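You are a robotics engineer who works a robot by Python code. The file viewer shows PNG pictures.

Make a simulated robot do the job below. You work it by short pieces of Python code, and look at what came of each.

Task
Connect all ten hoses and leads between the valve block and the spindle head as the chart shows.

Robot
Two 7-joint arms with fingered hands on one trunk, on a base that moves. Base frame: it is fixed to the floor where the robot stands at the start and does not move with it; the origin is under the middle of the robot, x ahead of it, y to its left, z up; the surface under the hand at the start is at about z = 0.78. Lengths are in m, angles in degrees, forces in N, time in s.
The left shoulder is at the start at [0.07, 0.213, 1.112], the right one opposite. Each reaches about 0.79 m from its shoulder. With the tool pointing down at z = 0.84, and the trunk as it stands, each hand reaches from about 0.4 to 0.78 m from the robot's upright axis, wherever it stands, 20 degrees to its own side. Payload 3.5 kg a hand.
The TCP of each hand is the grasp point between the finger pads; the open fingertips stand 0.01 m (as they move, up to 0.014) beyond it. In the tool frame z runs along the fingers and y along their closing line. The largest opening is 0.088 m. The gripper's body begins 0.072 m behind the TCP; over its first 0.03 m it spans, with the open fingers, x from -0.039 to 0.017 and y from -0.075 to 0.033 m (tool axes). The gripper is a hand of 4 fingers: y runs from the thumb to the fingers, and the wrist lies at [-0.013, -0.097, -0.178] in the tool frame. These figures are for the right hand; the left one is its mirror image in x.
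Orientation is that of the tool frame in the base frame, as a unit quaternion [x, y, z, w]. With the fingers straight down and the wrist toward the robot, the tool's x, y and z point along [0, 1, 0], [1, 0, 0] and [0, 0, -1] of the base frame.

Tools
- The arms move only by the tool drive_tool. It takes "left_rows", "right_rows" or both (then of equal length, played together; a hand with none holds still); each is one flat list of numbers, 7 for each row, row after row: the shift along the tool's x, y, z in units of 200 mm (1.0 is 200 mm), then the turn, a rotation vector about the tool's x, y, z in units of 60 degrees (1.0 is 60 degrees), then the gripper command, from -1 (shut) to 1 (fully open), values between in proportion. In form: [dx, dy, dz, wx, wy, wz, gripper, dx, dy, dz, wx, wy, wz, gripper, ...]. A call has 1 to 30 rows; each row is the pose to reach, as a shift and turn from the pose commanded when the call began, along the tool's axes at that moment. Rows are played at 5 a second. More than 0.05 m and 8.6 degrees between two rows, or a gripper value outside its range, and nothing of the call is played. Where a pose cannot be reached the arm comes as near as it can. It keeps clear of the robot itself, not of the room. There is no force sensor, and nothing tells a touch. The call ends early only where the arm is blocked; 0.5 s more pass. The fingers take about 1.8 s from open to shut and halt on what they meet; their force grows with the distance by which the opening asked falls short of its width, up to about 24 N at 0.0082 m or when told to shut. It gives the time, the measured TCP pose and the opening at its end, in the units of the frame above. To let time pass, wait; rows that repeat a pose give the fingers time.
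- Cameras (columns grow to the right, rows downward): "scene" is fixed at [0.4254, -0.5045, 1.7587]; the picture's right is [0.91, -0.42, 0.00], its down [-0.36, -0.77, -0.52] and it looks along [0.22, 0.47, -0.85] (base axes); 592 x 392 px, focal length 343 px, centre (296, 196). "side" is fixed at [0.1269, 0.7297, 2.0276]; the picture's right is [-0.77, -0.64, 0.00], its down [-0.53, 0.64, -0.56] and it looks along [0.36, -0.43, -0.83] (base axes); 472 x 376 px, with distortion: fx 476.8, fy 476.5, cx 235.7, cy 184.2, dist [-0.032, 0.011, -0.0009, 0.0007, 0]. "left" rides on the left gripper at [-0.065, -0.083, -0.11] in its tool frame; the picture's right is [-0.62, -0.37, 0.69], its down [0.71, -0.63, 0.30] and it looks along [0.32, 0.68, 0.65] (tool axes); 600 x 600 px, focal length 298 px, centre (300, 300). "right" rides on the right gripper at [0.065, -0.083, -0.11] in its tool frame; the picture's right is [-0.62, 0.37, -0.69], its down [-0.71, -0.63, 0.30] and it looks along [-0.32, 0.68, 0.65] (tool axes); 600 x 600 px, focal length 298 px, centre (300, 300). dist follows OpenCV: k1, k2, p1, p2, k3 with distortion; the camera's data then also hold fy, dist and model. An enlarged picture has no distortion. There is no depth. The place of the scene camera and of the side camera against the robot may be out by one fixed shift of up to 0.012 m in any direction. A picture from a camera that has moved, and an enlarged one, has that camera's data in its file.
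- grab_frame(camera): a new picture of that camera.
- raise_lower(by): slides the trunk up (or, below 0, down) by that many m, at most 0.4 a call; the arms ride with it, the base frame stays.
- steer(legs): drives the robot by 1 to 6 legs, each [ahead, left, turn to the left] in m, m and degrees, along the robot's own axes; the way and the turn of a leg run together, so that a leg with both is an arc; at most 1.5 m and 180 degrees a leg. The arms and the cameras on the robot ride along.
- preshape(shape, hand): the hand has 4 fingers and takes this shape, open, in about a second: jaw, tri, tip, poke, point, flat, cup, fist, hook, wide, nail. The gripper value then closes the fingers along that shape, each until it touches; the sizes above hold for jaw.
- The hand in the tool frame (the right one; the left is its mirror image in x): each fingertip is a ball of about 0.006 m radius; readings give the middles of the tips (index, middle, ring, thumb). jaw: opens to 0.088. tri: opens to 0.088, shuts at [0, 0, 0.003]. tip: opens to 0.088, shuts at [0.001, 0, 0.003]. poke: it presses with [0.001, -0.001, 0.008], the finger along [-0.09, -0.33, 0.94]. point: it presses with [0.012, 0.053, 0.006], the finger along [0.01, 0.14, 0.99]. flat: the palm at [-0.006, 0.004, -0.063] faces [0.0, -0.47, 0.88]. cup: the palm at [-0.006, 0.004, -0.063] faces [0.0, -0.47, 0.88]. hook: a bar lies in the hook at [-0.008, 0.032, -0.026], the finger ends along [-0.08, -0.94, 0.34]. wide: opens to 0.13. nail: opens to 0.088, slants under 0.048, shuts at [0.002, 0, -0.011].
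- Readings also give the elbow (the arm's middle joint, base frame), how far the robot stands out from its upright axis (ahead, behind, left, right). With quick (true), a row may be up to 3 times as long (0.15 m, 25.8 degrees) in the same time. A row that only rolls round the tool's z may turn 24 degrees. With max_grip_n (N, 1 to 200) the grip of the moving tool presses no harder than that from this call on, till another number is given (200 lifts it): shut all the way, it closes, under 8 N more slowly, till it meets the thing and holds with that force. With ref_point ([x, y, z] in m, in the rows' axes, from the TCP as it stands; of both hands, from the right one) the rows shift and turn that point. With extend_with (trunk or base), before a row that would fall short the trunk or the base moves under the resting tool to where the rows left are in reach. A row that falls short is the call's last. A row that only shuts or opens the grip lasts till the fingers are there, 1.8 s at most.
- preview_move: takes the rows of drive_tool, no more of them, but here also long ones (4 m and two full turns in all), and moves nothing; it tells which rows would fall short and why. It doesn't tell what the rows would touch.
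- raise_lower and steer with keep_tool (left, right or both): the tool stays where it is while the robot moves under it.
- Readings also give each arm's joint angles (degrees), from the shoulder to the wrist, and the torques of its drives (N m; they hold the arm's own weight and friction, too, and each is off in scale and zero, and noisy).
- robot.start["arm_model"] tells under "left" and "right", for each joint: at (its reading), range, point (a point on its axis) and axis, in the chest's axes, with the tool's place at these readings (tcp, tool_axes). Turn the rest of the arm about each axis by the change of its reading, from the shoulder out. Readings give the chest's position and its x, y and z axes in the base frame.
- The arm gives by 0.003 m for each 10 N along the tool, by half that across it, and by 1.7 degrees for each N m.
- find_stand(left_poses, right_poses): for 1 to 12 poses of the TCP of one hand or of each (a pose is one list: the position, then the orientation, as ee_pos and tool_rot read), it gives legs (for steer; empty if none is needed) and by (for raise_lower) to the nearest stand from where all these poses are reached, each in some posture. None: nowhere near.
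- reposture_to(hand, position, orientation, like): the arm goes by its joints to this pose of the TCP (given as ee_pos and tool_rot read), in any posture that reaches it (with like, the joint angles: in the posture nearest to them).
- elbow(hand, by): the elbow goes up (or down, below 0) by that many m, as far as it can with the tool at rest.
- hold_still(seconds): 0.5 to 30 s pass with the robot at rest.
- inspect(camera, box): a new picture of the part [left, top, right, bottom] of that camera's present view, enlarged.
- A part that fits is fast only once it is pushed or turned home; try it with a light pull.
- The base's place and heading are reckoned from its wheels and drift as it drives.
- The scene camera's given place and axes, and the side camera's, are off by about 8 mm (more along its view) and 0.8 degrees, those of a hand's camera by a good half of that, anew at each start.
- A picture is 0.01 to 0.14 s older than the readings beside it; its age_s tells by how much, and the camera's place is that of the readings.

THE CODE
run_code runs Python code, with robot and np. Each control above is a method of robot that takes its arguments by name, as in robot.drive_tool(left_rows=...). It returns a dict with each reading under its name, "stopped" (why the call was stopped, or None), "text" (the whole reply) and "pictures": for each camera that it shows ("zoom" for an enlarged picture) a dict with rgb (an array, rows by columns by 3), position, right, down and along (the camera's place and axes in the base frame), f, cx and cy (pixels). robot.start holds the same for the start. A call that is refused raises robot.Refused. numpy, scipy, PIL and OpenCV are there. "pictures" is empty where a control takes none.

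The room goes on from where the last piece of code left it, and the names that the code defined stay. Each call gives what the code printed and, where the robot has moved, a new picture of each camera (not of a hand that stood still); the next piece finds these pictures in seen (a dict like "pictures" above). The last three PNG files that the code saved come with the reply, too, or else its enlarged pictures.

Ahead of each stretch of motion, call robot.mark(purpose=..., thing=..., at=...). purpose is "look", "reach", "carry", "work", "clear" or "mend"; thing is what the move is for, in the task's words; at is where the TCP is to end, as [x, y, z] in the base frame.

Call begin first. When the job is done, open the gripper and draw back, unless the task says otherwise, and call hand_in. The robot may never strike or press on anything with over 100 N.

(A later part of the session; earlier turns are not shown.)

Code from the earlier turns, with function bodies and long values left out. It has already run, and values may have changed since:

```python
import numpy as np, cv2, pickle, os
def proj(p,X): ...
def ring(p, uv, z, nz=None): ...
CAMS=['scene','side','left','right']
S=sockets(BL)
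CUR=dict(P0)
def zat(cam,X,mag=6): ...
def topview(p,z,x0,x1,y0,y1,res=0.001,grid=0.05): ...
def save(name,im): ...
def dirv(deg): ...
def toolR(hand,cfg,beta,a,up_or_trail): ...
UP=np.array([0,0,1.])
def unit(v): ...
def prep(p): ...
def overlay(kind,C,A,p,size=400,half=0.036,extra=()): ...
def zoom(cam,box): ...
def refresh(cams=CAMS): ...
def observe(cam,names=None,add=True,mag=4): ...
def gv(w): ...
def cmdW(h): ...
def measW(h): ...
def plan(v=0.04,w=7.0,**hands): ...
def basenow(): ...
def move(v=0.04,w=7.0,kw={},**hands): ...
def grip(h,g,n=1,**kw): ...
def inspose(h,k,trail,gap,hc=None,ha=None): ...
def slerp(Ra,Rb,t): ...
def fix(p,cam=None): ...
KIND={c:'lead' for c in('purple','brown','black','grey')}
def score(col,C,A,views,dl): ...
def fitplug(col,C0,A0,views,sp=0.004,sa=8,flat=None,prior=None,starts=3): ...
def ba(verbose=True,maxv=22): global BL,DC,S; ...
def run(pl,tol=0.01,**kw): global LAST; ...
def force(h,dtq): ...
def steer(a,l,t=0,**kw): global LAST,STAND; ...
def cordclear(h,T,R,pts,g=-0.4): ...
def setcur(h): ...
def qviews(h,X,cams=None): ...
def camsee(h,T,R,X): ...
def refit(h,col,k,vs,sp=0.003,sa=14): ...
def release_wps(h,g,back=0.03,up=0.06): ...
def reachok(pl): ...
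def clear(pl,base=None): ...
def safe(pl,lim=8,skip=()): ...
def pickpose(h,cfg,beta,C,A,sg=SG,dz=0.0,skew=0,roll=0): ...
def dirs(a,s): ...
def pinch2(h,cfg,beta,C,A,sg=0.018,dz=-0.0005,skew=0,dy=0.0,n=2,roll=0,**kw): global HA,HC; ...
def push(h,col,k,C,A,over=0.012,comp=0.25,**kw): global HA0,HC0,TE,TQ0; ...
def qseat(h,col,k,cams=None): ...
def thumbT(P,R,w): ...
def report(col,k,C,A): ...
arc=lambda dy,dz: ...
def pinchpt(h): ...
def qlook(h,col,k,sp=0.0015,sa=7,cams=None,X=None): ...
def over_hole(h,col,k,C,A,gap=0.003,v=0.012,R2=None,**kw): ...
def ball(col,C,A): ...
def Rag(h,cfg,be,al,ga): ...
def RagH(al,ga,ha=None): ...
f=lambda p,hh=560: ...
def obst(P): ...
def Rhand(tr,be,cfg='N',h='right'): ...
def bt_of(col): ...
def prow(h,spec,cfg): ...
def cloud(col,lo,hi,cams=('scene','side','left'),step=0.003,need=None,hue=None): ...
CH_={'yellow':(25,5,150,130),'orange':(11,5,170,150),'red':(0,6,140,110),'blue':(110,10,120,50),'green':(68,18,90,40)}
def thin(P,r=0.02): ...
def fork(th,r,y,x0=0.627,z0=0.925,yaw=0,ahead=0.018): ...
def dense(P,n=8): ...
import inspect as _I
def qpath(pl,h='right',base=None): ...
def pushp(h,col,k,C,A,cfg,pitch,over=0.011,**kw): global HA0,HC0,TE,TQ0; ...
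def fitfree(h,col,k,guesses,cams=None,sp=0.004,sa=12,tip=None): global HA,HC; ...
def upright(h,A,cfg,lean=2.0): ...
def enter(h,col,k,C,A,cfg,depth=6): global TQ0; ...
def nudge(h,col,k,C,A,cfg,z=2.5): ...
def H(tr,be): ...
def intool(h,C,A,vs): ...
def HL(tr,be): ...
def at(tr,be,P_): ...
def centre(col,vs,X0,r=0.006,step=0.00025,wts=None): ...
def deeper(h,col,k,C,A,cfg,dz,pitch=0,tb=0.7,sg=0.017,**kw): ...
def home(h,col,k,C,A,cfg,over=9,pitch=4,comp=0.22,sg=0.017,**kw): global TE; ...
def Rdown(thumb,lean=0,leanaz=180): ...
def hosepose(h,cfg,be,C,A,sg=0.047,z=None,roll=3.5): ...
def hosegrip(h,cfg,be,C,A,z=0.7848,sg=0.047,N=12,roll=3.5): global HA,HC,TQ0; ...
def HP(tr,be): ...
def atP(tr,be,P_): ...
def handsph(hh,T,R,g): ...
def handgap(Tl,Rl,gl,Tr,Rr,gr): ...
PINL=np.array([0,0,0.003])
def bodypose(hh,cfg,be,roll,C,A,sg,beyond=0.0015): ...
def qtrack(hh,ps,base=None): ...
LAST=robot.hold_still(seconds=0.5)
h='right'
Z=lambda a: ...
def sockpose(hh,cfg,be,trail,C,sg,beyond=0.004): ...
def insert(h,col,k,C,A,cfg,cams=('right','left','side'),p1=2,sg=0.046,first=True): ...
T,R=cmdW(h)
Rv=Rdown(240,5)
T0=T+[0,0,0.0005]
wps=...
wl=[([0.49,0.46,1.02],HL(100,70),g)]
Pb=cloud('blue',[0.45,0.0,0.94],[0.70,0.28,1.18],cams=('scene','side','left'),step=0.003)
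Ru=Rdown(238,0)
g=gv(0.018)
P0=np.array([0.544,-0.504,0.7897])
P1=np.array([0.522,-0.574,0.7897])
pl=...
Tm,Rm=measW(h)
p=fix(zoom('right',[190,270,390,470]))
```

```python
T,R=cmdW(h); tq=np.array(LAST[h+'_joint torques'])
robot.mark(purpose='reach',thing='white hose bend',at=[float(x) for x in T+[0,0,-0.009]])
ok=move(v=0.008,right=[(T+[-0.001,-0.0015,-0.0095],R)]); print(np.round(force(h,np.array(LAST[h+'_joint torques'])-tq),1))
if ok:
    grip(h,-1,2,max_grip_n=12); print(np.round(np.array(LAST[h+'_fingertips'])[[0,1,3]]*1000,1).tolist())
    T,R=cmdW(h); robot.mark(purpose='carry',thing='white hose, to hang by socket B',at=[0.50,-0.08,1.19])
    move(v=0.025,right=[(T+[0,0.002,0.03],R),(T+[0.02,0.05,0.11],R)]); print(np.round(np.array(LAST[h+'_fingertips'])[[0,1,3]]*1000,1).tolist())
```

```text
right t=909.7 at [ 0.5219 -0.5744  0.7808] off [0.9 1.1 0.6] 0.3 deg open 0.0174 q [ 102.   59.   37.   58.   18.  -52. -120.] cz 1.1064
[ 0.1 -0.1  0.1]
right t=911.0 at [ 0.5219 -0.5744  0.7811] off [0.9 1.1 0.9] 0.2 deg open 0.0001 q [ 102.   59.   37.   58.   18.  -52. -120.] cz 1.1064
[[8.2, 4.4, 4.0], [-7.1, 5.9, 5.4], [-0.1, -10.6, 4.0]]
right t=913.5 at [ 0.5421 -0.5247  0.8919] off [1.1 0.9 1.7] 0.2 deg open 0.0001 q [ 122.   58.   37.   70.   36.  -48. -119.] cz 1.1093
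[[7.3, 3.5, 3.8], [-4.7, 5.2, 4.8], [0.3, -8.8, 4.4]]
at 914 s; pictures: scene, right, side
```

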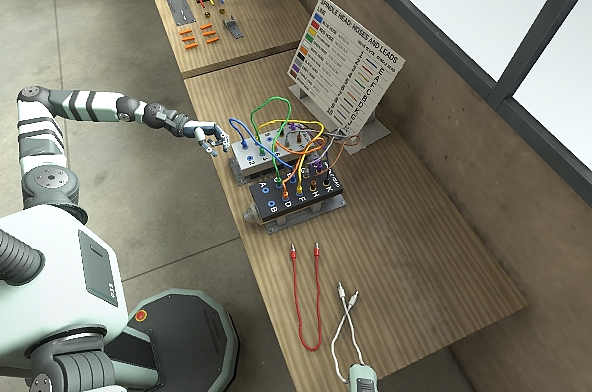

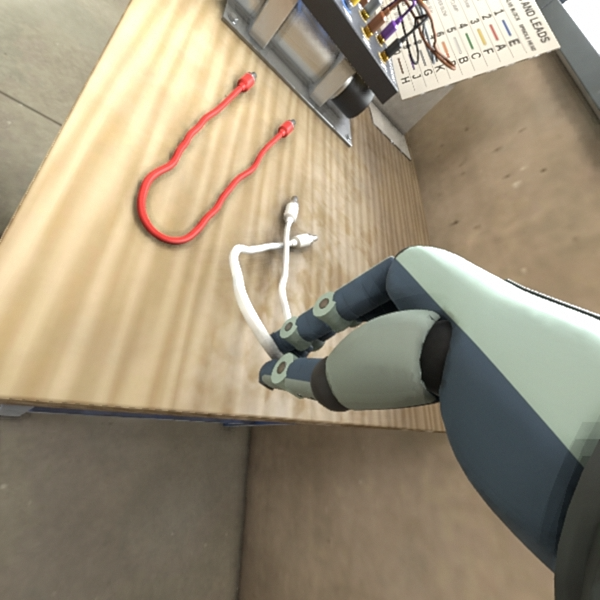

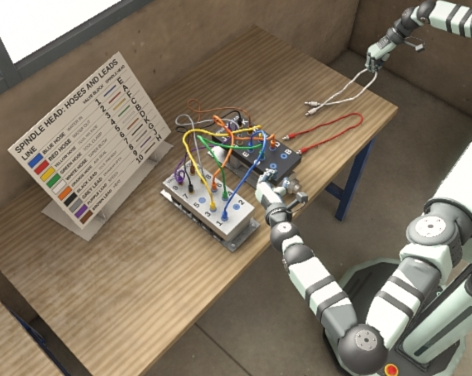

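```python
T,R=cmdW(h); Rh=Rdown(205,8)
pl=plan(v=0.03,w=5,right=[([0.585,-0.43,1.02],slerp(R,Rh,0.2)),([0.58,-0.34,1.13],slerp(R,Rh,0.5)),([0.52,-0.17,1.195],Rh)])
if safe(pl): run(pl)
print(np.round(np.array(LAST[h+'_fingertips'])[[0,1,3]]*1000,1).tolist())
```

```text
right 18 rows; margin (20, 16) err 0.0000 end q [150.  22.  68.  93.  60. -21. -36.] {}
right t=918.0 at [ 0.5214 -0.1677  1.1966] off [1.4 2.3 1.6] 0.1 deg open 0.0001 q [150.  23.  70.  92.  61. -21. -37.] cz 1.1065
[[7.3, 3.5, 3.8], [-4.7, 6.2, 5.1], [-0.3, -7.6, 4.4]]
at 918 s; pictures: scene, right, side
```

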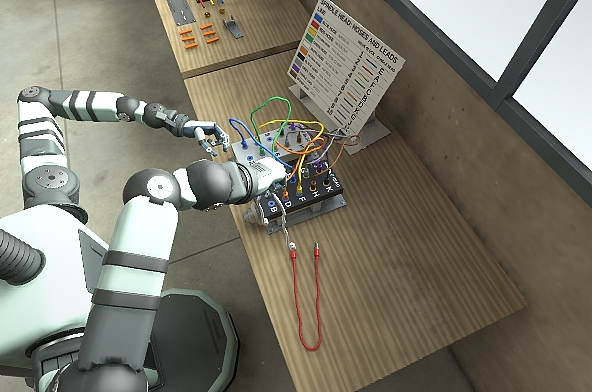

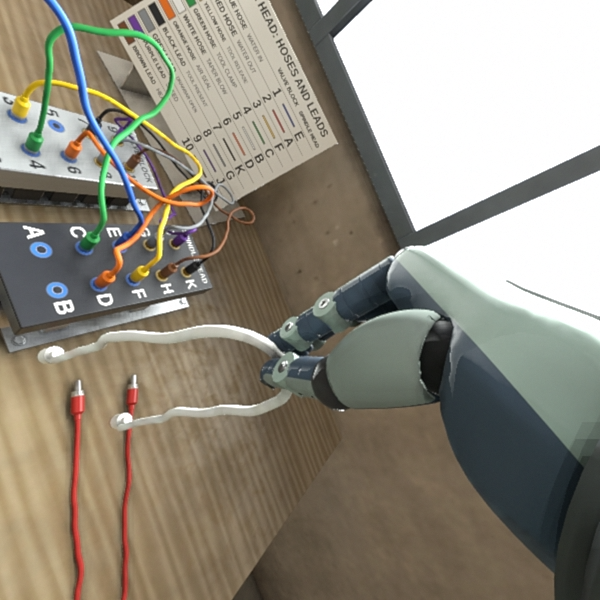

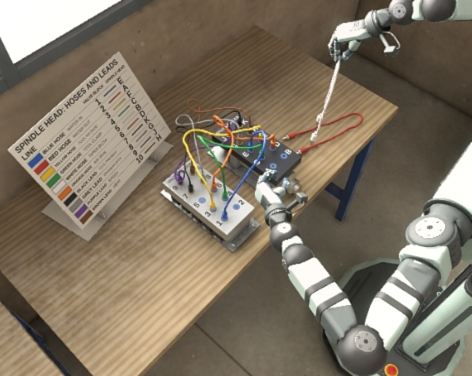

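```python
print(CH_)
def ray(c,uv):
    p=fix(CUR[c]) if 'fixed' not in CUR[c] else CUR[c]; d=p['along']+p['right']*(uv[0]-p['cx'])/p['f']+p['down']*(uv[1]-p['cy'])/p['f']; return p['position'],unit(d)
for i in range(3):
    LAST=robot.hold_still(seconds=0.5) if i else LAST; refresh(CAMS); 
    save('s%d'%i,np.hstack([CUR['left']['rgb'],CUR['right']['rgb']]))
    if i==1: break
```

```text
{'yellow': (25, 5, 150, 130), 'orange': (11, 5, 170, 150), 'red': (0, 6, 140, 110), 'blue': (110, 10, 120, 50), 'green': (68, 18, 90, 40)}
at 927 s; pictures: scene, side, s0.png, s1.png
```

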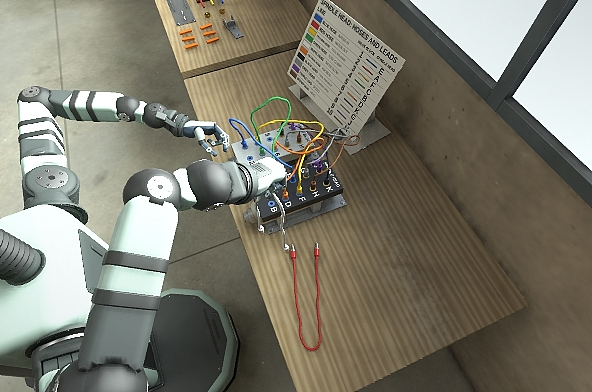

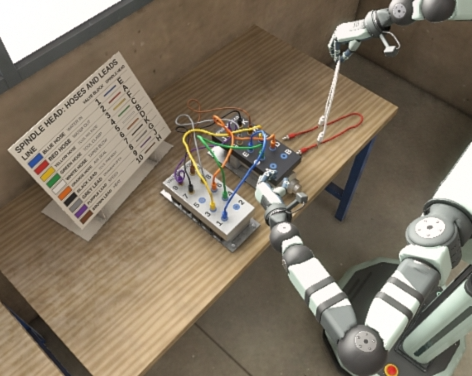

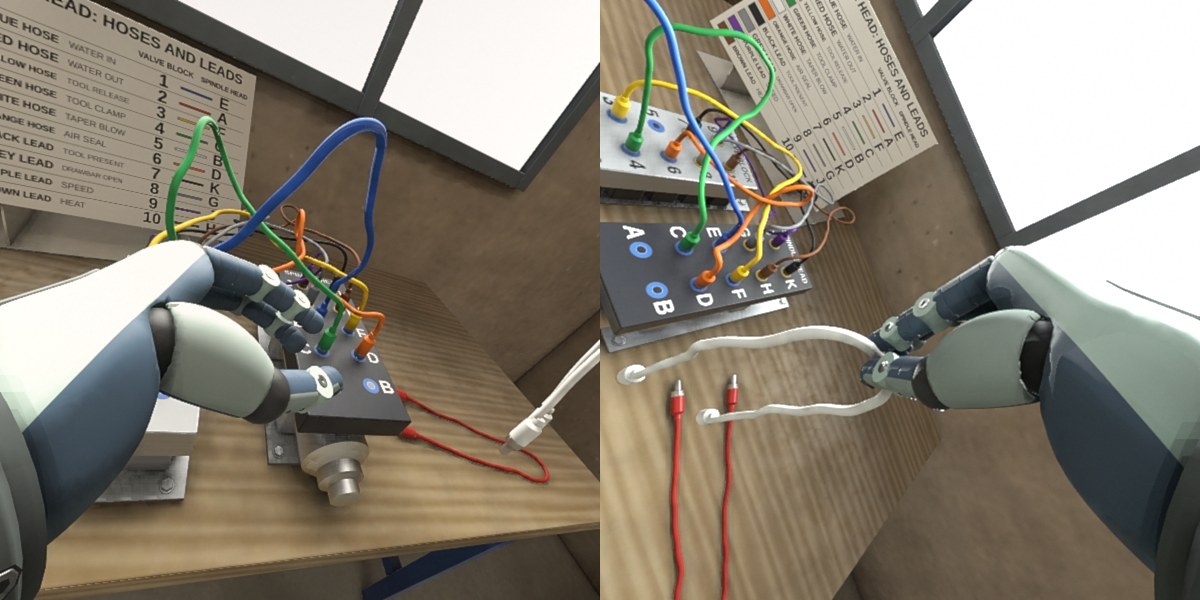

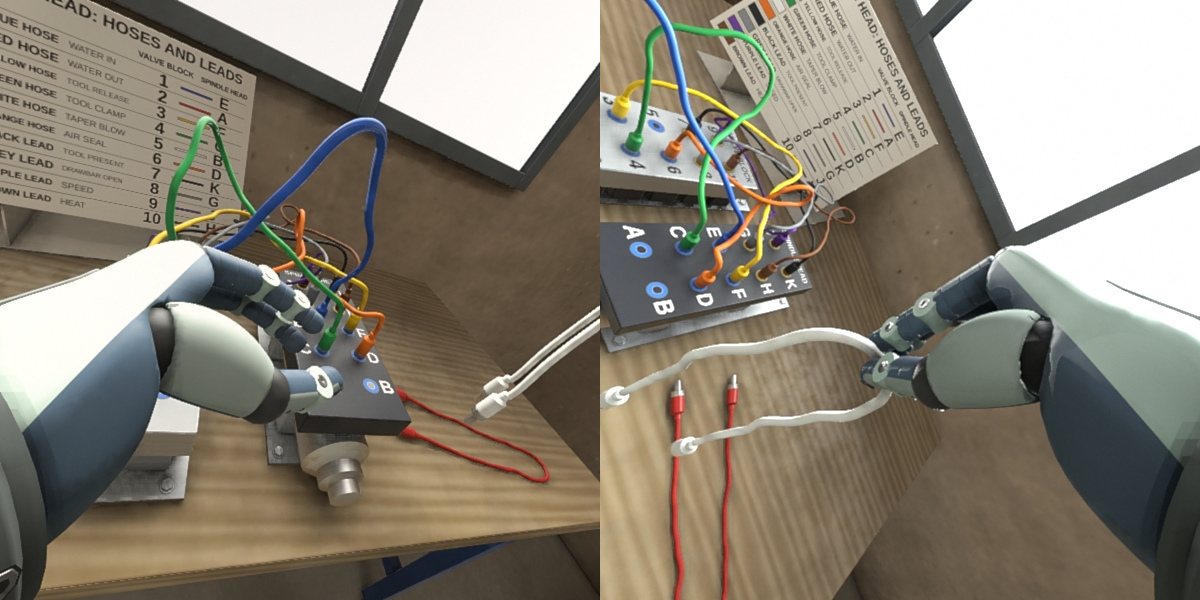

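```python
def rayof(c,uv):
    p=fix(CUR[c]); d=p['along']+p['right']*(uv[0]-p['cx'])/p['f']+p['down']*(uv[1]-p['cy'])/p['f']; return p['position'],unit(d)
def tri(obs):
    M=np.zeros((3,3)); b=np.zeros(3); rs=[rayof(c,uv) for c,uv in obs]
    for o,d in rs: Q=np.eye(3)-np.outer(d,d); M+=Q; b+=Q@o
    X=np.linalg.solve(M,b); return X,[round(float(np.linalg.norm(np.cross(X-o,d)))*1000,1) for o,d in rs]
print('s1 near body',tri([('left',(490,406)),('right',(13,397))]),'far',tri([('left',(497,384)),('right',(83,447))]))
print('s0 near body',tri([('left',(525,433)),('right',(30,375))]),'far',tri([('left',(535,425)),('right',(107,417))]))
for uv in ((50,354),(122,421)):
    o,d=rayof('right',uv); print(o+d*(0.945-o[2])/d[2])
print(measW('right')[0]); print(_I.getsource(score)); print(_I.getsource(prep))
```

```text
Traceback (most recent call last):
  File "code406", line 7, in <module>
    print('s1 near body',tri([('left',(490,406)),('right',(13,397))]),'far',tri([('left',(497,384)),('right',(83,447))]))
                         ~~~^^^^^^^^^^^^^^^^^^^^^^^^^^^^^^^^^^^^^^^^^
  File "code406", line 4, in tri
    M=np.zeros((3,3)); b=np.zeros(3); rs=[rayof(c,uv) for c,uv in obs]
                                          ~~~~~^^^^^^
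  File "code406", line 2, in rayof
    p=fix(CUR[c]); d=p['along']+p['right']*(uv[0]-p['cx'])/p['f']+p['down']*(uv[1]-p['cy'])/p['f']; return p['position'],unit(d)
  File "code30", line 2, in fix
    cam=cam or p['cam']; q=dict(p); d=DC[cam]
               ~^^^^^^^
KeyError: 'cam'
at 927 s; pictures: none, as the robot has not moved
```

```python
def rayof(c,uv):
    p=fix(CUR[c],c); d=p['along']+p['right']*(uv[0]-p['cx'])/p['f']+p['down']*(uv[1]-p['cy'])/p['f']; return p['position'],unit(d)
def trian(obs):
    M=np.zeros((3,3)); b=np.zeros(3); rs=[rayof(c,uv) for c,uv in obs]
    for o,d in rs: Q=np.eye(3)-np.outer(d,d); M+=Q; b+=Q@o
    X=np.linalg.solve(M,b); return X,[round(float(np.linalg.norm(np.cross(X-o,d)))*1000,1) for o,d in rs]
print('s1 near body',trian([('left',(490,406)),('right',(13,397))]),'far',trian([('left',(497,384)),('right',(83,447))]))
print('s0 near body',trian([('left',(525,433)),('right',(30,375))]),'far',trian([('left',(535,425)),('right',(107,417))]))
for uv in ((50,354),(122,421)):
    o,d=rayof('right',uv); print(o+d*(0.945-o[2])/d[2])
print(measW('right')[0])
```

```text
s1 near body (array([ 0.4916, -0.1186,  0.9416]), [12.7, 12.7]) far (array([ 0.5276, -0.1859,  0.9285]), [16.8, 16.8])
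s0 near body (array([ 0.4795, -0.1128,  0.9583]), [11.0, 11.0]) far (array([ 0.5097, -0.1765,  0.9431]), [22.7, 22.7])
[ 0.5129 -0.0975  0.945 ]
[ 0.5434 -0.1854  0.945 ]
[ 0.5212 -0.168   1.1968]
at 927 s; pictures: none, as the robot has not moved
```

```python
T,R=cmdW('right'); g=gv(0.022); RL=HL(122,78)
T1=T+[0.040,0.100,0.008]; T2=T1+[0,0,-0.033]
pl=plan(v=0.012,right=[(T1,R),(T2,R,None,0.008)],left=[([0.505,0.06,0.965],RL,g)])
print([cordclear('left',a,b,Pb,c) for a,b,c in pl['left']][::3],handgap(*pl['left'][-1],*pl['right'][-1]))
if safe(pl):
    robot.mark(purpose='carry',thing='white hose plug to the spindle head top by B',at=[float(x) for x in T2]); run(pl)
```

```text
[{}, {}, {}, {}, {}] (220, 'cam', 'cam')
right 15 rows; margin (20, 0) err 0.0000 end q [145.   3.  64.  76.  53. -22. -32.] {}
left 15 rows; margin (9, 10) err 0.0000 end q [ 65.  78.  82. 135. -26.  33. -32.] {}
right t=934.6 at [ 0.5603 -0.0692  1.1723] off [0.3 0.8 2.3] 0.1 deg open 0.0001 q [143.   4.  69.  75.  58. -20. -35.] cz 1.1066
left t=934.6 at [0.504  0.0604 0.9653] off [-1.   0.4  0.3] 0.1 deg open 0.0204 q [ 50.  78.  99. 136. -23.  33. -34.] cz 1.1066
at 935 s; pictures: scene, right, left, side
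```

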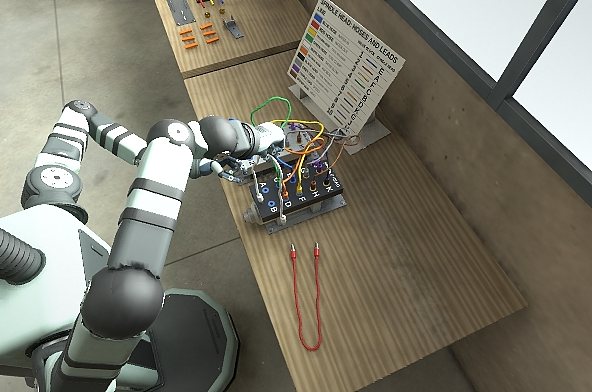

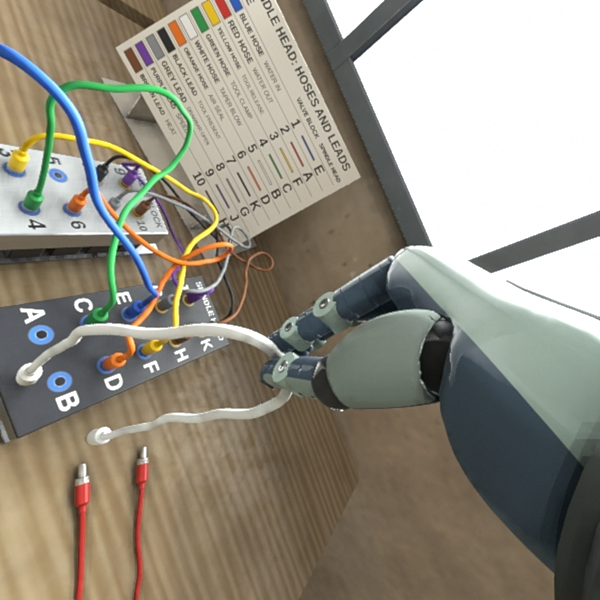

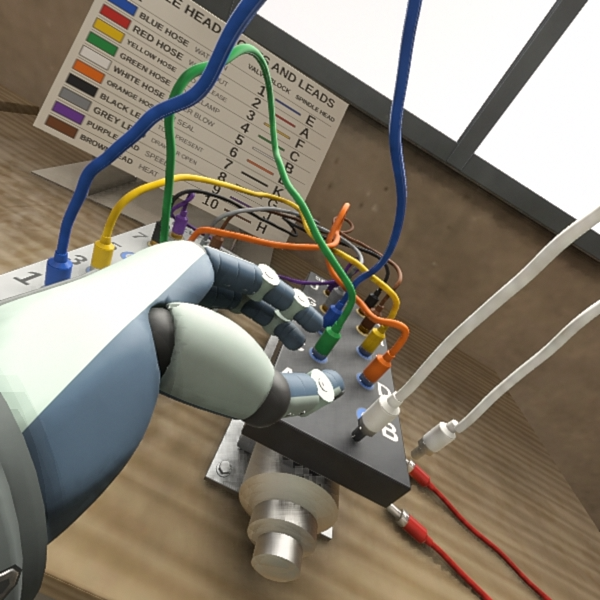

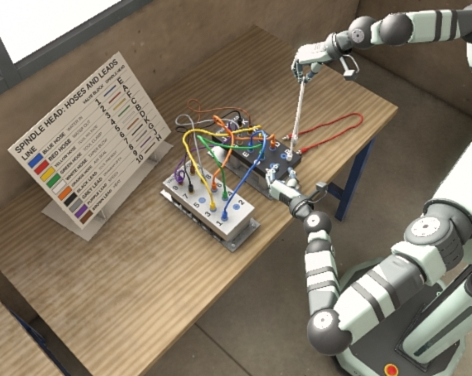

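```python
refresh(CAMS)
for c in ('right','left'): observe(c)
ba()
X,e=trian([('left',(378,416)),('right',(27,376))]); print(X,e)
for i in range(2):
    refresh(['left','right'])
    vs=qviews('left',X,('left','right','scene','side'))
    C,A,sc=fitplug('white',X+[0,0,-0.016],-UP,vs,0.004,10); print(C,A,sc); report('white','B',C,A)
save('fit',np.hstack([overlay(KIND['white'],C,A,p,350) for p,w in vs]))
```

```text
right 
left 
ba: rms 0.17 valve shift [ 0.  0. -0.] z 0.8600951064170137 odo [ 3.08  1.83 -0.52] left [0.6 1.9 2.1]| right [ 1.6 -2.1  3.6] last [ 0.3  -0.01 -0.29 -0.01  0.12  0.02]
[ 0.5296 -0.011   0.9267] [0.4, 0.4]
   left rings []
   right rings []
[ 0.5317 -0.0118  0.9124] [ 0.1148 -0.0367 -0.9927] [0.36, 0.33, 0.18, 0.19]
  ball [-22.2  12.2] bottom 0.4 lean 6.9
   left rings []
   right rings []
[ 0.5317 -0.0118  0.9125] [ 0.1155 -0.0376 -0.9926] [0.36, 0.34, 0.18, 0.19]
  ball [-22.2  12.2] bottom 0.4 lean 7.0
at 942 s; pictures: fit.png
```

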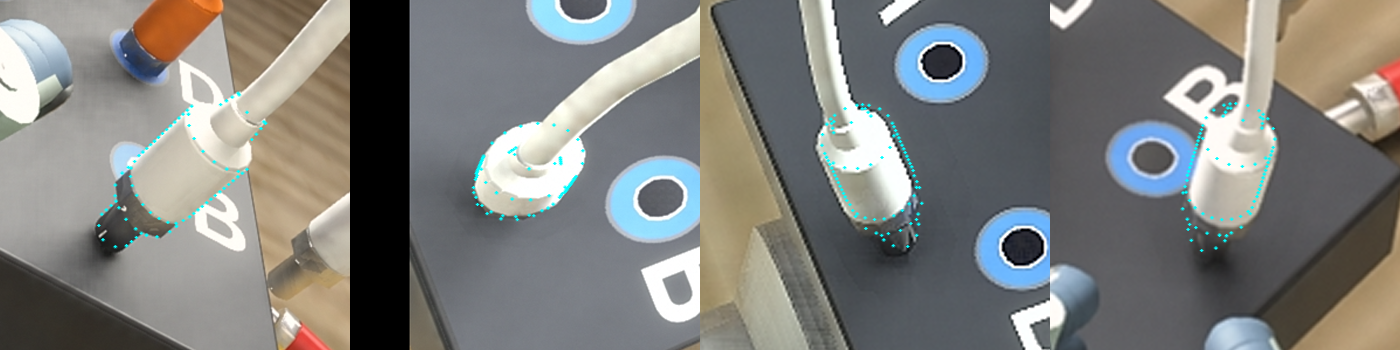

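```python
for c in ('right','left'):
  for k in 'AB':
    p=zat(c,S[k],5); f_=fix(p); r=ring(f_,proj(f_,S[k])[0],S[k][2]); print(c,k,r and (r['n'],round(r['rms']*1000,3),round(r['r']*1000,2),np.round((r['c']-S[k])*1000,1)))
```

```text
Traceback (most recent call last):
  File "code411", line 3, in <module>
    p=zat(c,S[k],5); f_=fix(p); r=ring(f_,proj(f_,S[k])[0],S[k][2]); print(c,k,r and (r['n'],round(r['rms']*1000,3),round(r['r']*1000,2),np.round((r['c']-S[k])*1000,1)))
                                  ~~~~^^^^^^^^^^^^^^^^^^^^^^^^^^^^^
  File "code7", line 15, in ring
    c=onz(p,uv,z);
  File "code5", line 15, in onz
    d=ray(p,uv); return p['position']+d*(z-p['position'][2])/d[2]
  File "code405", line 3, in ray
    p=fix(CUR[c]) if 'fixed' not in CUR[c] else CUR[c]; d=p['along']+p['right']*(uv[0]-p['cx'])/p['f']+p['down']*(uv[1]-p['cy'])/p['f']; return p['position'],unit(d)
                                    ~~~^^^
TypeError: unhashable type: 'dict'
at 942 s; pictures: 2944_zoom.png
```

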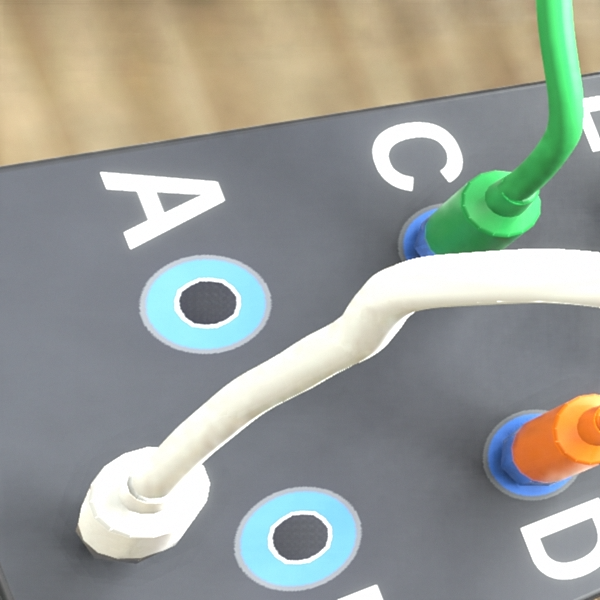

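```python
import linecache,re,ast
def lastdef(name,skip=()):
    found=None
    for n in range(0,420):
        key='code%d'%n
        if n in skip or key not in linecache.cache: continue
        src=''.join(linecache.cache[key][2])
        try: t=ast.parse(src)
        except Exception: continue
        for nd in t.body:
            if isinstance(nd,ast.FunctionDef) and nd.name==name: found=(n,ast.get_source_segment(src,nd))
    return found
for nm in ('ray','tri','insert','qtrack','bodypose','sockpose','handgap','handsph'):
    r=lastdef(nm,skip=range(355,420)); print(nm,r and r[0])
    if r and nm in('ray','tri'): print(r[1]); exec(r[1],globals())
for c in ('right','left'): observe(c)
ba()
```

```text
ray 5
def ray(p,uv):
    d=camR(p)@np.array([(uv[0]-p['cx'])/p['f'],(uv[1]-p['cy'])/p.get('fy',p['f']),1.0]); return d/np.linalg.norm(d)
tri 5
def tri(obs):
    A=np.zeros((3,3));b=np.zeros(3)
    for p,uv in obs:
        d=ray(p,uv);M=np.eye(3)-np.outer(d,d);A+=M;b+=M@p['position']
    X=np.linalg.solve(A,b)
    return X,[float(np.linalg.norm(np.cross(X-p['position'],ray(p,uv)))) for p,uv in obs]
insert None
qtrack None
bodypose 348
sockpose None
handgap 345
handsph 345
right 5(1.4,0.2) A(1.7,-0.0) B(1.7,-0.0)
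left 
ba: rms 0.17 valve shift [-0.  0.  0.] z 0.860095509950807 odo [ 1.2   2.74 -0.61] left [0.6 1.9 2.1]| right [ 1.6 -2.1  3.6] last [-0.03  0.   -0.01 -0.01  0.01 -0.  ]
at 942 s; pictures: 2946_zoom.png, 2947_zoom.png, 2948_zoom.png
```

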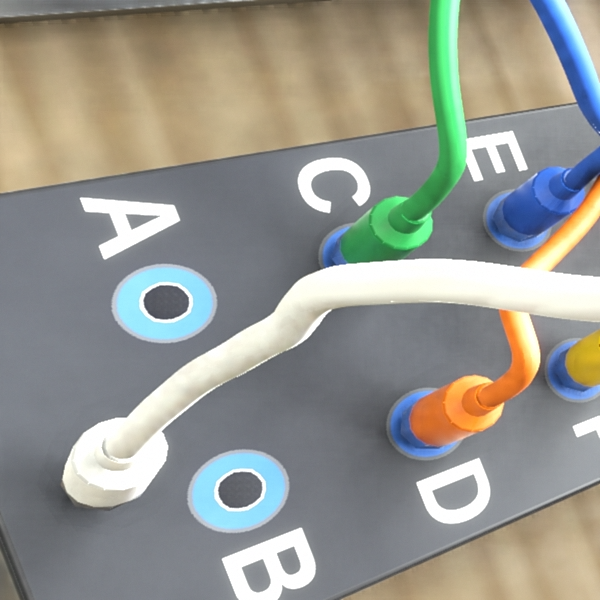

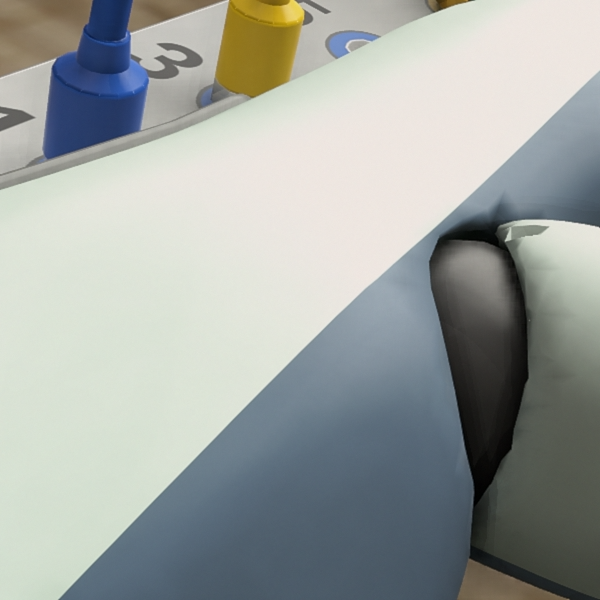

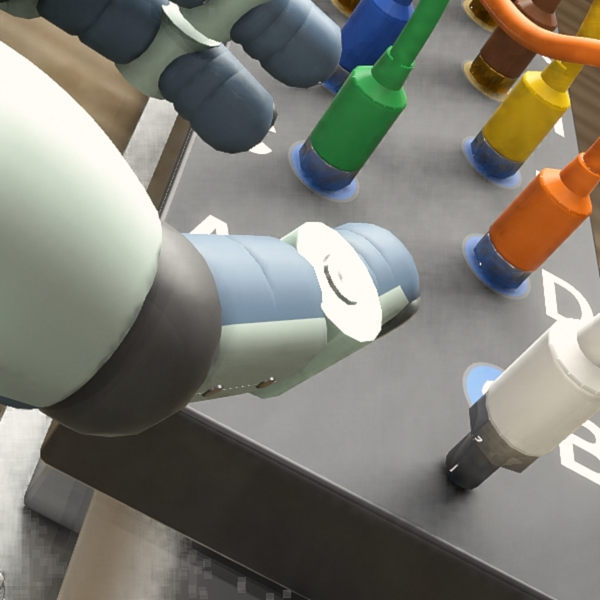

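```python
h='left'; PIN=PINL
def hangpose(hh,be,trail,C,A,sg=0.045,beyond=0.004):
    d=dirv(trail); u=unit(d-(d@A)*A); R=toolR(hh,'N',be,A,u); return C-sg*A+beyond*R[:,2]-R@PINL,R
vs=qviews('left',C-0.016*A,('left','right','scene','side'))
C,A,sc=fitplug('white',C,A,vs,0.003,6); print(C,A,sc); report('white','B',C,A)
Tg,Rg=hangpose(h,80,122,C,A,0.0445,0.0045); g=gv(0.02)
pl=plan(v=0.016,w=4,left=[(Tg-0.03*Rg[:,2],Rg,g),(Tg,Rg,g,0.012)])
if safe(pl):
    robot.mark(purpose='reach',thing='white hose, first plug',at=[float(x) for x in Tg])
    if run(pl):
        Tm,Rm=measW(h); HC=(C-Tm)@Rm; HA=A@Rm
        C,A,vs=qlook(h,'white',None,sp=0.002,sa=6,cams=('left','right','scene','side'))
```

```text
left rings []
   right rings ['A', 'B'][ 0.01 -0.   -0.01  0.01 -0.01 -0.01]
[ 0.5301 -0.0117  0.9121] [ 0.1061 -0.0408 -0.9935] [0.35, 0.35, 0.4, 0.32]
  ball [-23.9  12.2] bottom -0.0 lean 6.5
left 7 rows; margin (9, 0) err 0.0000 end q [ 49.  58.  92. 127. -44.  35. -52.] {'spindle': (29.5, 'edge', 6)}
left t=943.5 at [ 0.5259 -0.0107  0.9561] off [-0.3  0.4 -0.1] 0.2 deg open 0.0195 q [ 44.  58.  98. 128. -41.  34. -53.] cz 1.1069
   left rings []
   right rings ['B'][-0.15  0.1  -0.15 -0.03 -0.07 -0.01]
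held [ 0.0444 -0.0001  0.006 ] [0.9818 0.017  0.1893] beta 79.1 pinch at s=-43.8 off [-1.1  0.7  5.4] [('left', 0.09), ('right', 0.3), ('scene', 0.36), ('side', 0.32)]
  tips s [-51.5 -35.7 -44. ] beyond axis [6.3 2.9 5.4] side [-17.3 -17.1  15.7]
at 945 s; pictures: scene, left, side, held.png
```

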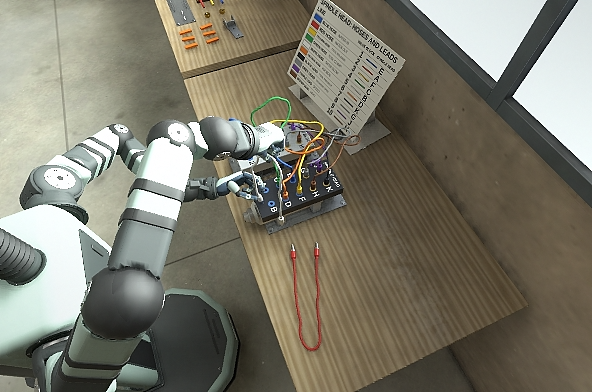

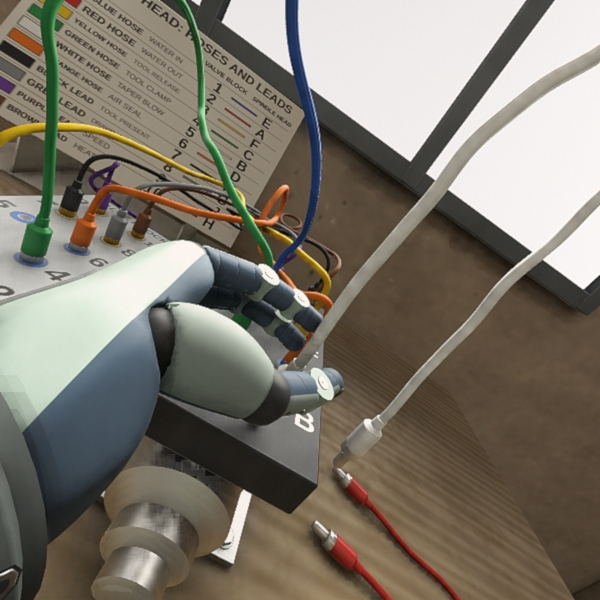

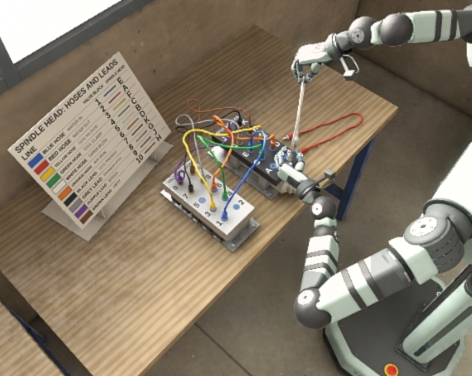

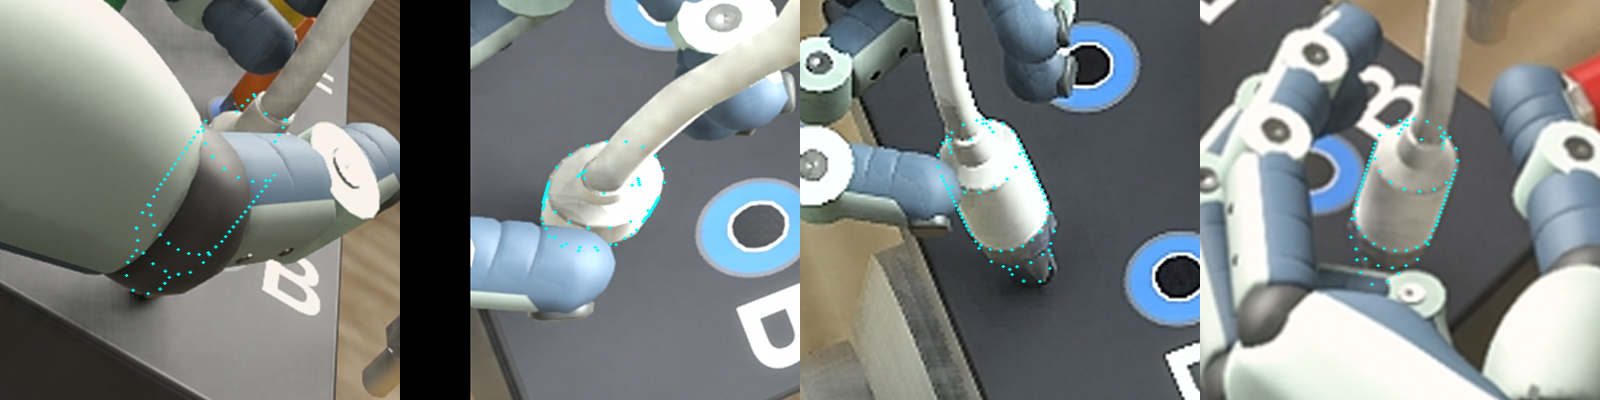

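```python
grip(h,-1,2,max_grip_n=12); print(np.round(np.array(LAST[h+'_fingertips'])[[0,1,3]]*1000,1).tolist())
T,R=cmdW(h); Tr,Rr=cmdW('right'); Ti,Ri=inspose(h,'B',122,0.024)
pl=plan(v=0.01,w=3,left=[(T+[0.002,-0.001,0.008],R),(Ti,Ri)],right=[(Tr+[0.012,-0.008,-0.018],Rr)])
if safe(pl):
    robot.mark(purpose='carry',thing='white hose plug to socket B',at=[float(x) for x in Ti]); run(pl)
    C,A,vs=qlook(h,'white','B',sp=0.003,sa=10,cams=('left','right','scene','side')); report('white','B',C,A)
```

```text
left t=946.9 at [ 0.5256 -0.0106  0.9562] off [-0.6  0.5  0. ] 0.1 deg open 0.0 q [ 44.  58.  98. 128. -41.  34. -53.] cz 1.1069
[[-8.1, 4.9, 4.3], [8.2, 7.2, 5.1], [-0.2, -7.0, 3.3]]
left 6 rows; margin (16, 0) err 0.0000 end q [ 59.  56.  95. 125. -22.  45. -33.] {'spindle': (32.9, 'edge', 0), 'pD': (32.9, 'itip', 5), 'pC': (34.3, 'rpip', 5)}
right 6 rows; margin (27, 0) err 0.0000 end q [142.   5.  64.  77.  52. -19. -33.] {}
left t=949.0 at [ 0.5557 -0.0261  0.9657] off [-1.6 -0.   1. ] 0.2 deg open 0.0 q [ 54.  56. 101. 126. -20.  46. -35.] cz 1.1069
right t=949.0 at [ 0.5725 -0.0767  1.1544] off [2.3 1.2 2.4] 0.1 deg open 0.0001 q [141.   5.  68.  76.  56. -18. -35.] cz 1.1069
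   left rings ['B'][-0.52  0.27 -0.19 -0.05 -0.07  0.02]
   right rings ['B'][-0.07  0.07 -0.08 -0.02 -0.03 -0.01]
held [ 0.0444 -0.0008  0.0054] [0.9967 0.0017 0.0807] beta 85.4 pinch at s=-45.4 off [-0.2 -1.   2.3] [('left', 0.26), ('right', 0.16), ('scene', 0.14), ('side', 0.17)]
  tip - socket [-1.9  1.3 10.2] shoulder - socket [-0.9  0.1 24.1] tilt [-4.1  4.8]
  tips s [-55.3 -38.7 -45.5] beyond axis [1.9 1.1 1.3] side [-2.4 -5.7  8.7]
  ball [-1.7  1.1] bottom 8.1 lean 6.3
at 951 s; pictures: scene, right, left, side, held.png
```

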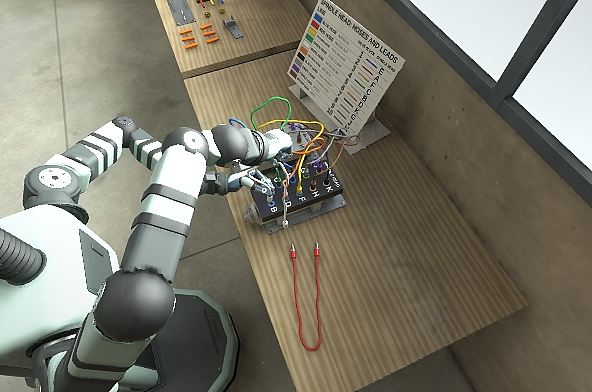

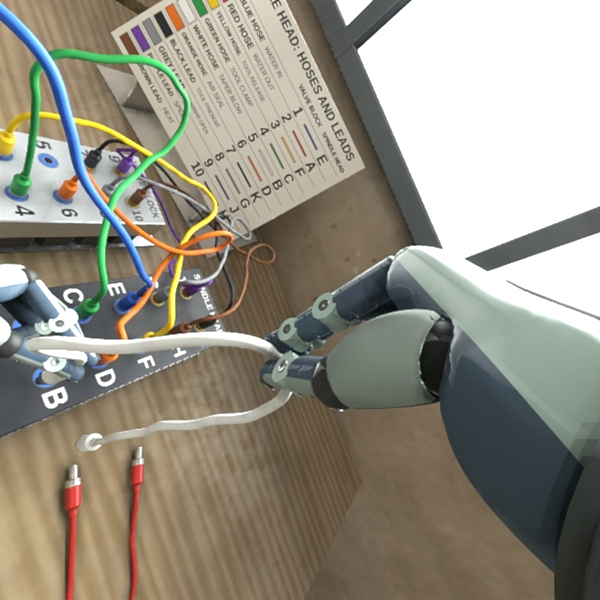

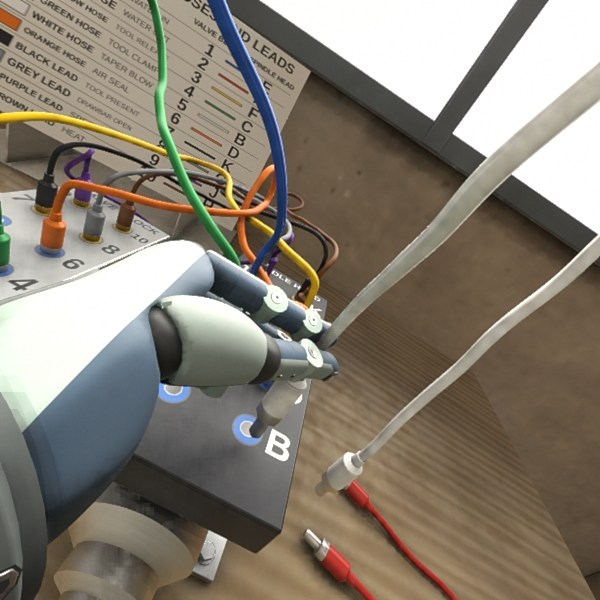

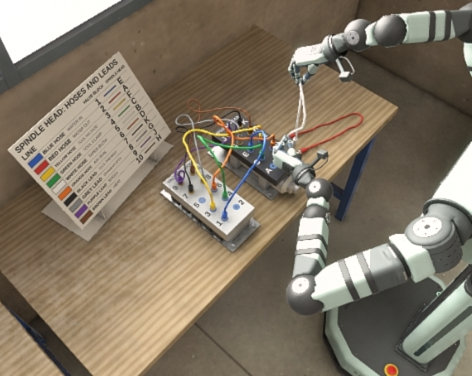

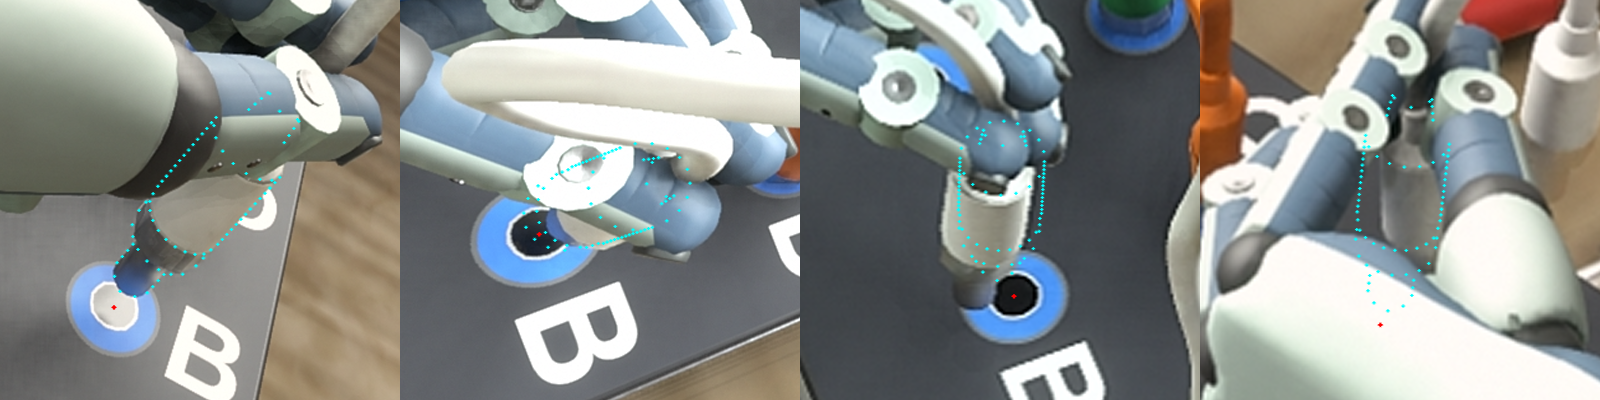

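```python
def wfit(h,k,C,A,cams=('left','scene'),sp=0.004,sa=8,wts=None):
    vs=qviews(h,(C+S[k])/2,cams); vs=[(p,1.0) for p,w in vs]
    C,A,sc=fitplug('white',C,A,vs,sp,sa,starts=6); print(sc); report('white',k,C,A)
    save('fit',np.hstack([overlay(KIND['white'],C,A,p,450) for p,w in vs]))
    global HC,HA
    Tm,Rm=measW(h); HC=(C-Tm)@Rm; HA=A@Rm; print('  in tool',np.round(HC*1000,1),np.round(HA,3)); return C,A
C,A=wfit(h,'B',C+[-0.003,0.001,0],A)
```

```text
left rings ['B'][-0.5   0.27 -0.19 -0.05 -0.07  0.02]
[0.35, 0.32]
  ball [-8.7 -1.9] bottom 8.5 lean 11.8
  in tool [45.2 -5.3  5.5] [ 0.99  -0.131  0.044]
at 951 s; pictures: fit.png
```

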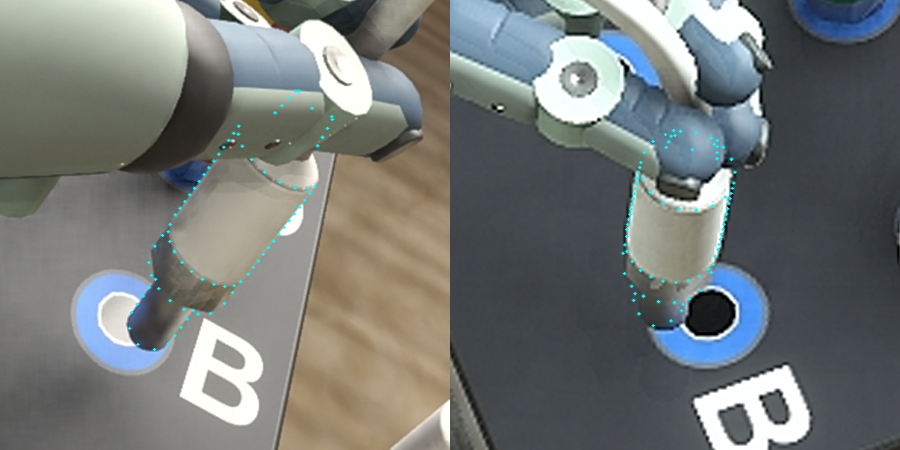

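```python
ims=[]
for i in range(4):
    setcur('left'); ims.append(cv2.resize(zat('left',S['B']+[0,0,0.015],3)['rgb'],(350,350)))
save('w',np.hstack(ims))
LAST=robot.hold_still(seconds=0.5); print(np.round(np.array(LAST[h+'_fingertips'])[[0,1,3]]*1000,1).tolist())
C,A=wfit(h,'B',C,A,sp=0.003)
```

```text
[[-10.1, 2.9, 3.8], [11.9, 4.8, 4.5], [-1.3, -7.1, 3.6]]
   left rings ['B'][-0.51  0.27 -0.19 -0.05 -0.07  0.02]
[0.35, 0.33]
  ball [-8.6 -2. ] bottom 8.4 lean 11.6
  in tool [44.9 -5.1  5.5] [ 0.99  -0.132  0.05 ]
at 952 s; pictures: scene, side, w.png, fit.png
```

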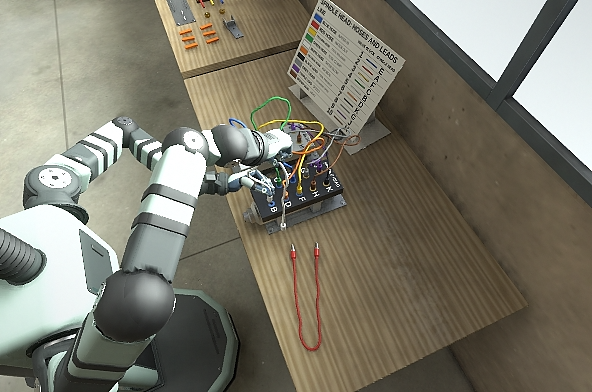

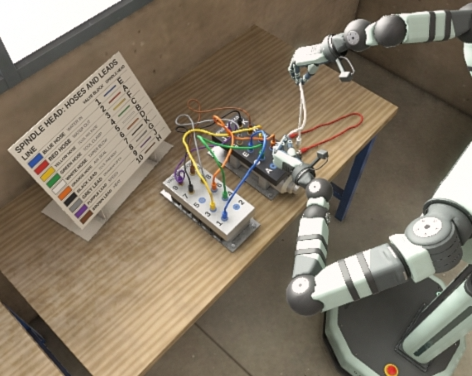

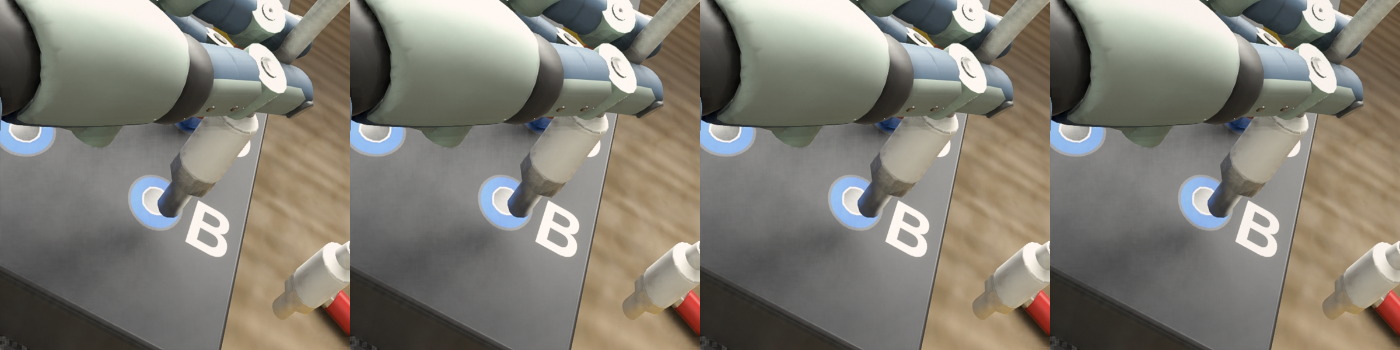

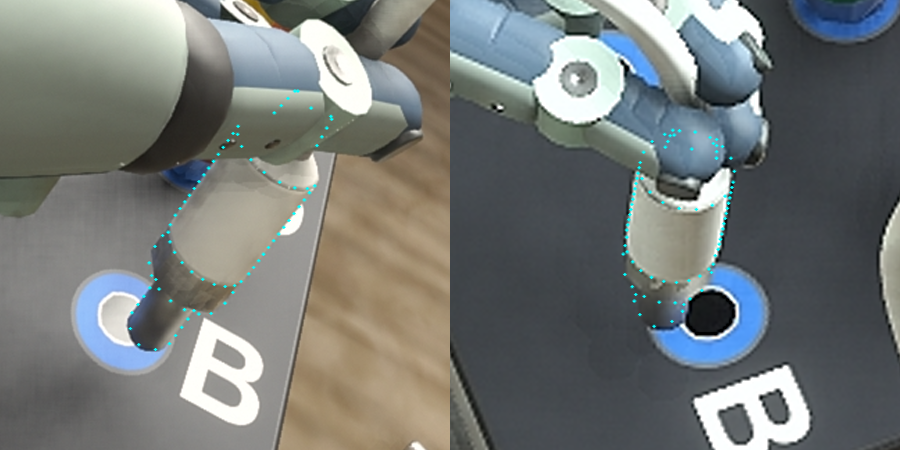

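```python
def wlook(h,k,cams=('left','scene'),sp=0.002,sa=6):
    T,R=cmdW(h); Tm,Rm=measW(h); return wfit(h,k,Tm+Rm@HC,Rm@HA,cams,sp,sa)
print(over_hole(h,'white','B',C,A,gap=0.003,R2=upright(h,A,'N',lean=0.0)))
C,A=wlook(h,'B'); print(np.round(np.array(LAST[h+'_fingertips'])[[0,1,3]]*1000,1).tolist())
```

```text
left 4 rows; margin (19, 0) err 0.0000 end q [ 49.  53.  94. 120. -44.  32. -53.] {'spindle': (29.8, 'edge', 3), 'pD': (33.0, 'itip', 0), 'pC': (32.0, 'rpip', 3)}
left t=952.8 at [ 0.5537 -0.0227  0.9609] off [-0.9 -0.7  0.6] 0.1 deg open 0.0 q [ 46.  52.  99. 121. -42.  31. -54.] cz 1.1086
True
   left rings ['A', 'B'][ 0.16  0.03 -1.19 -0.03 -0.01 -0.04]
[0.38, 0.33]
  ball [-0.6  0.6] bottom 3.8 lean 1.7
  in tool [44.4 -5.5  4.1] [ 0.988 -0.154  0.031]
[[-10.1, 2.9, 3.8], [11.9, 4.8, 4.5], [-1.3, -7.1, 3.6]]
at 953 s; pictures: scene, left, side, fit.png
```

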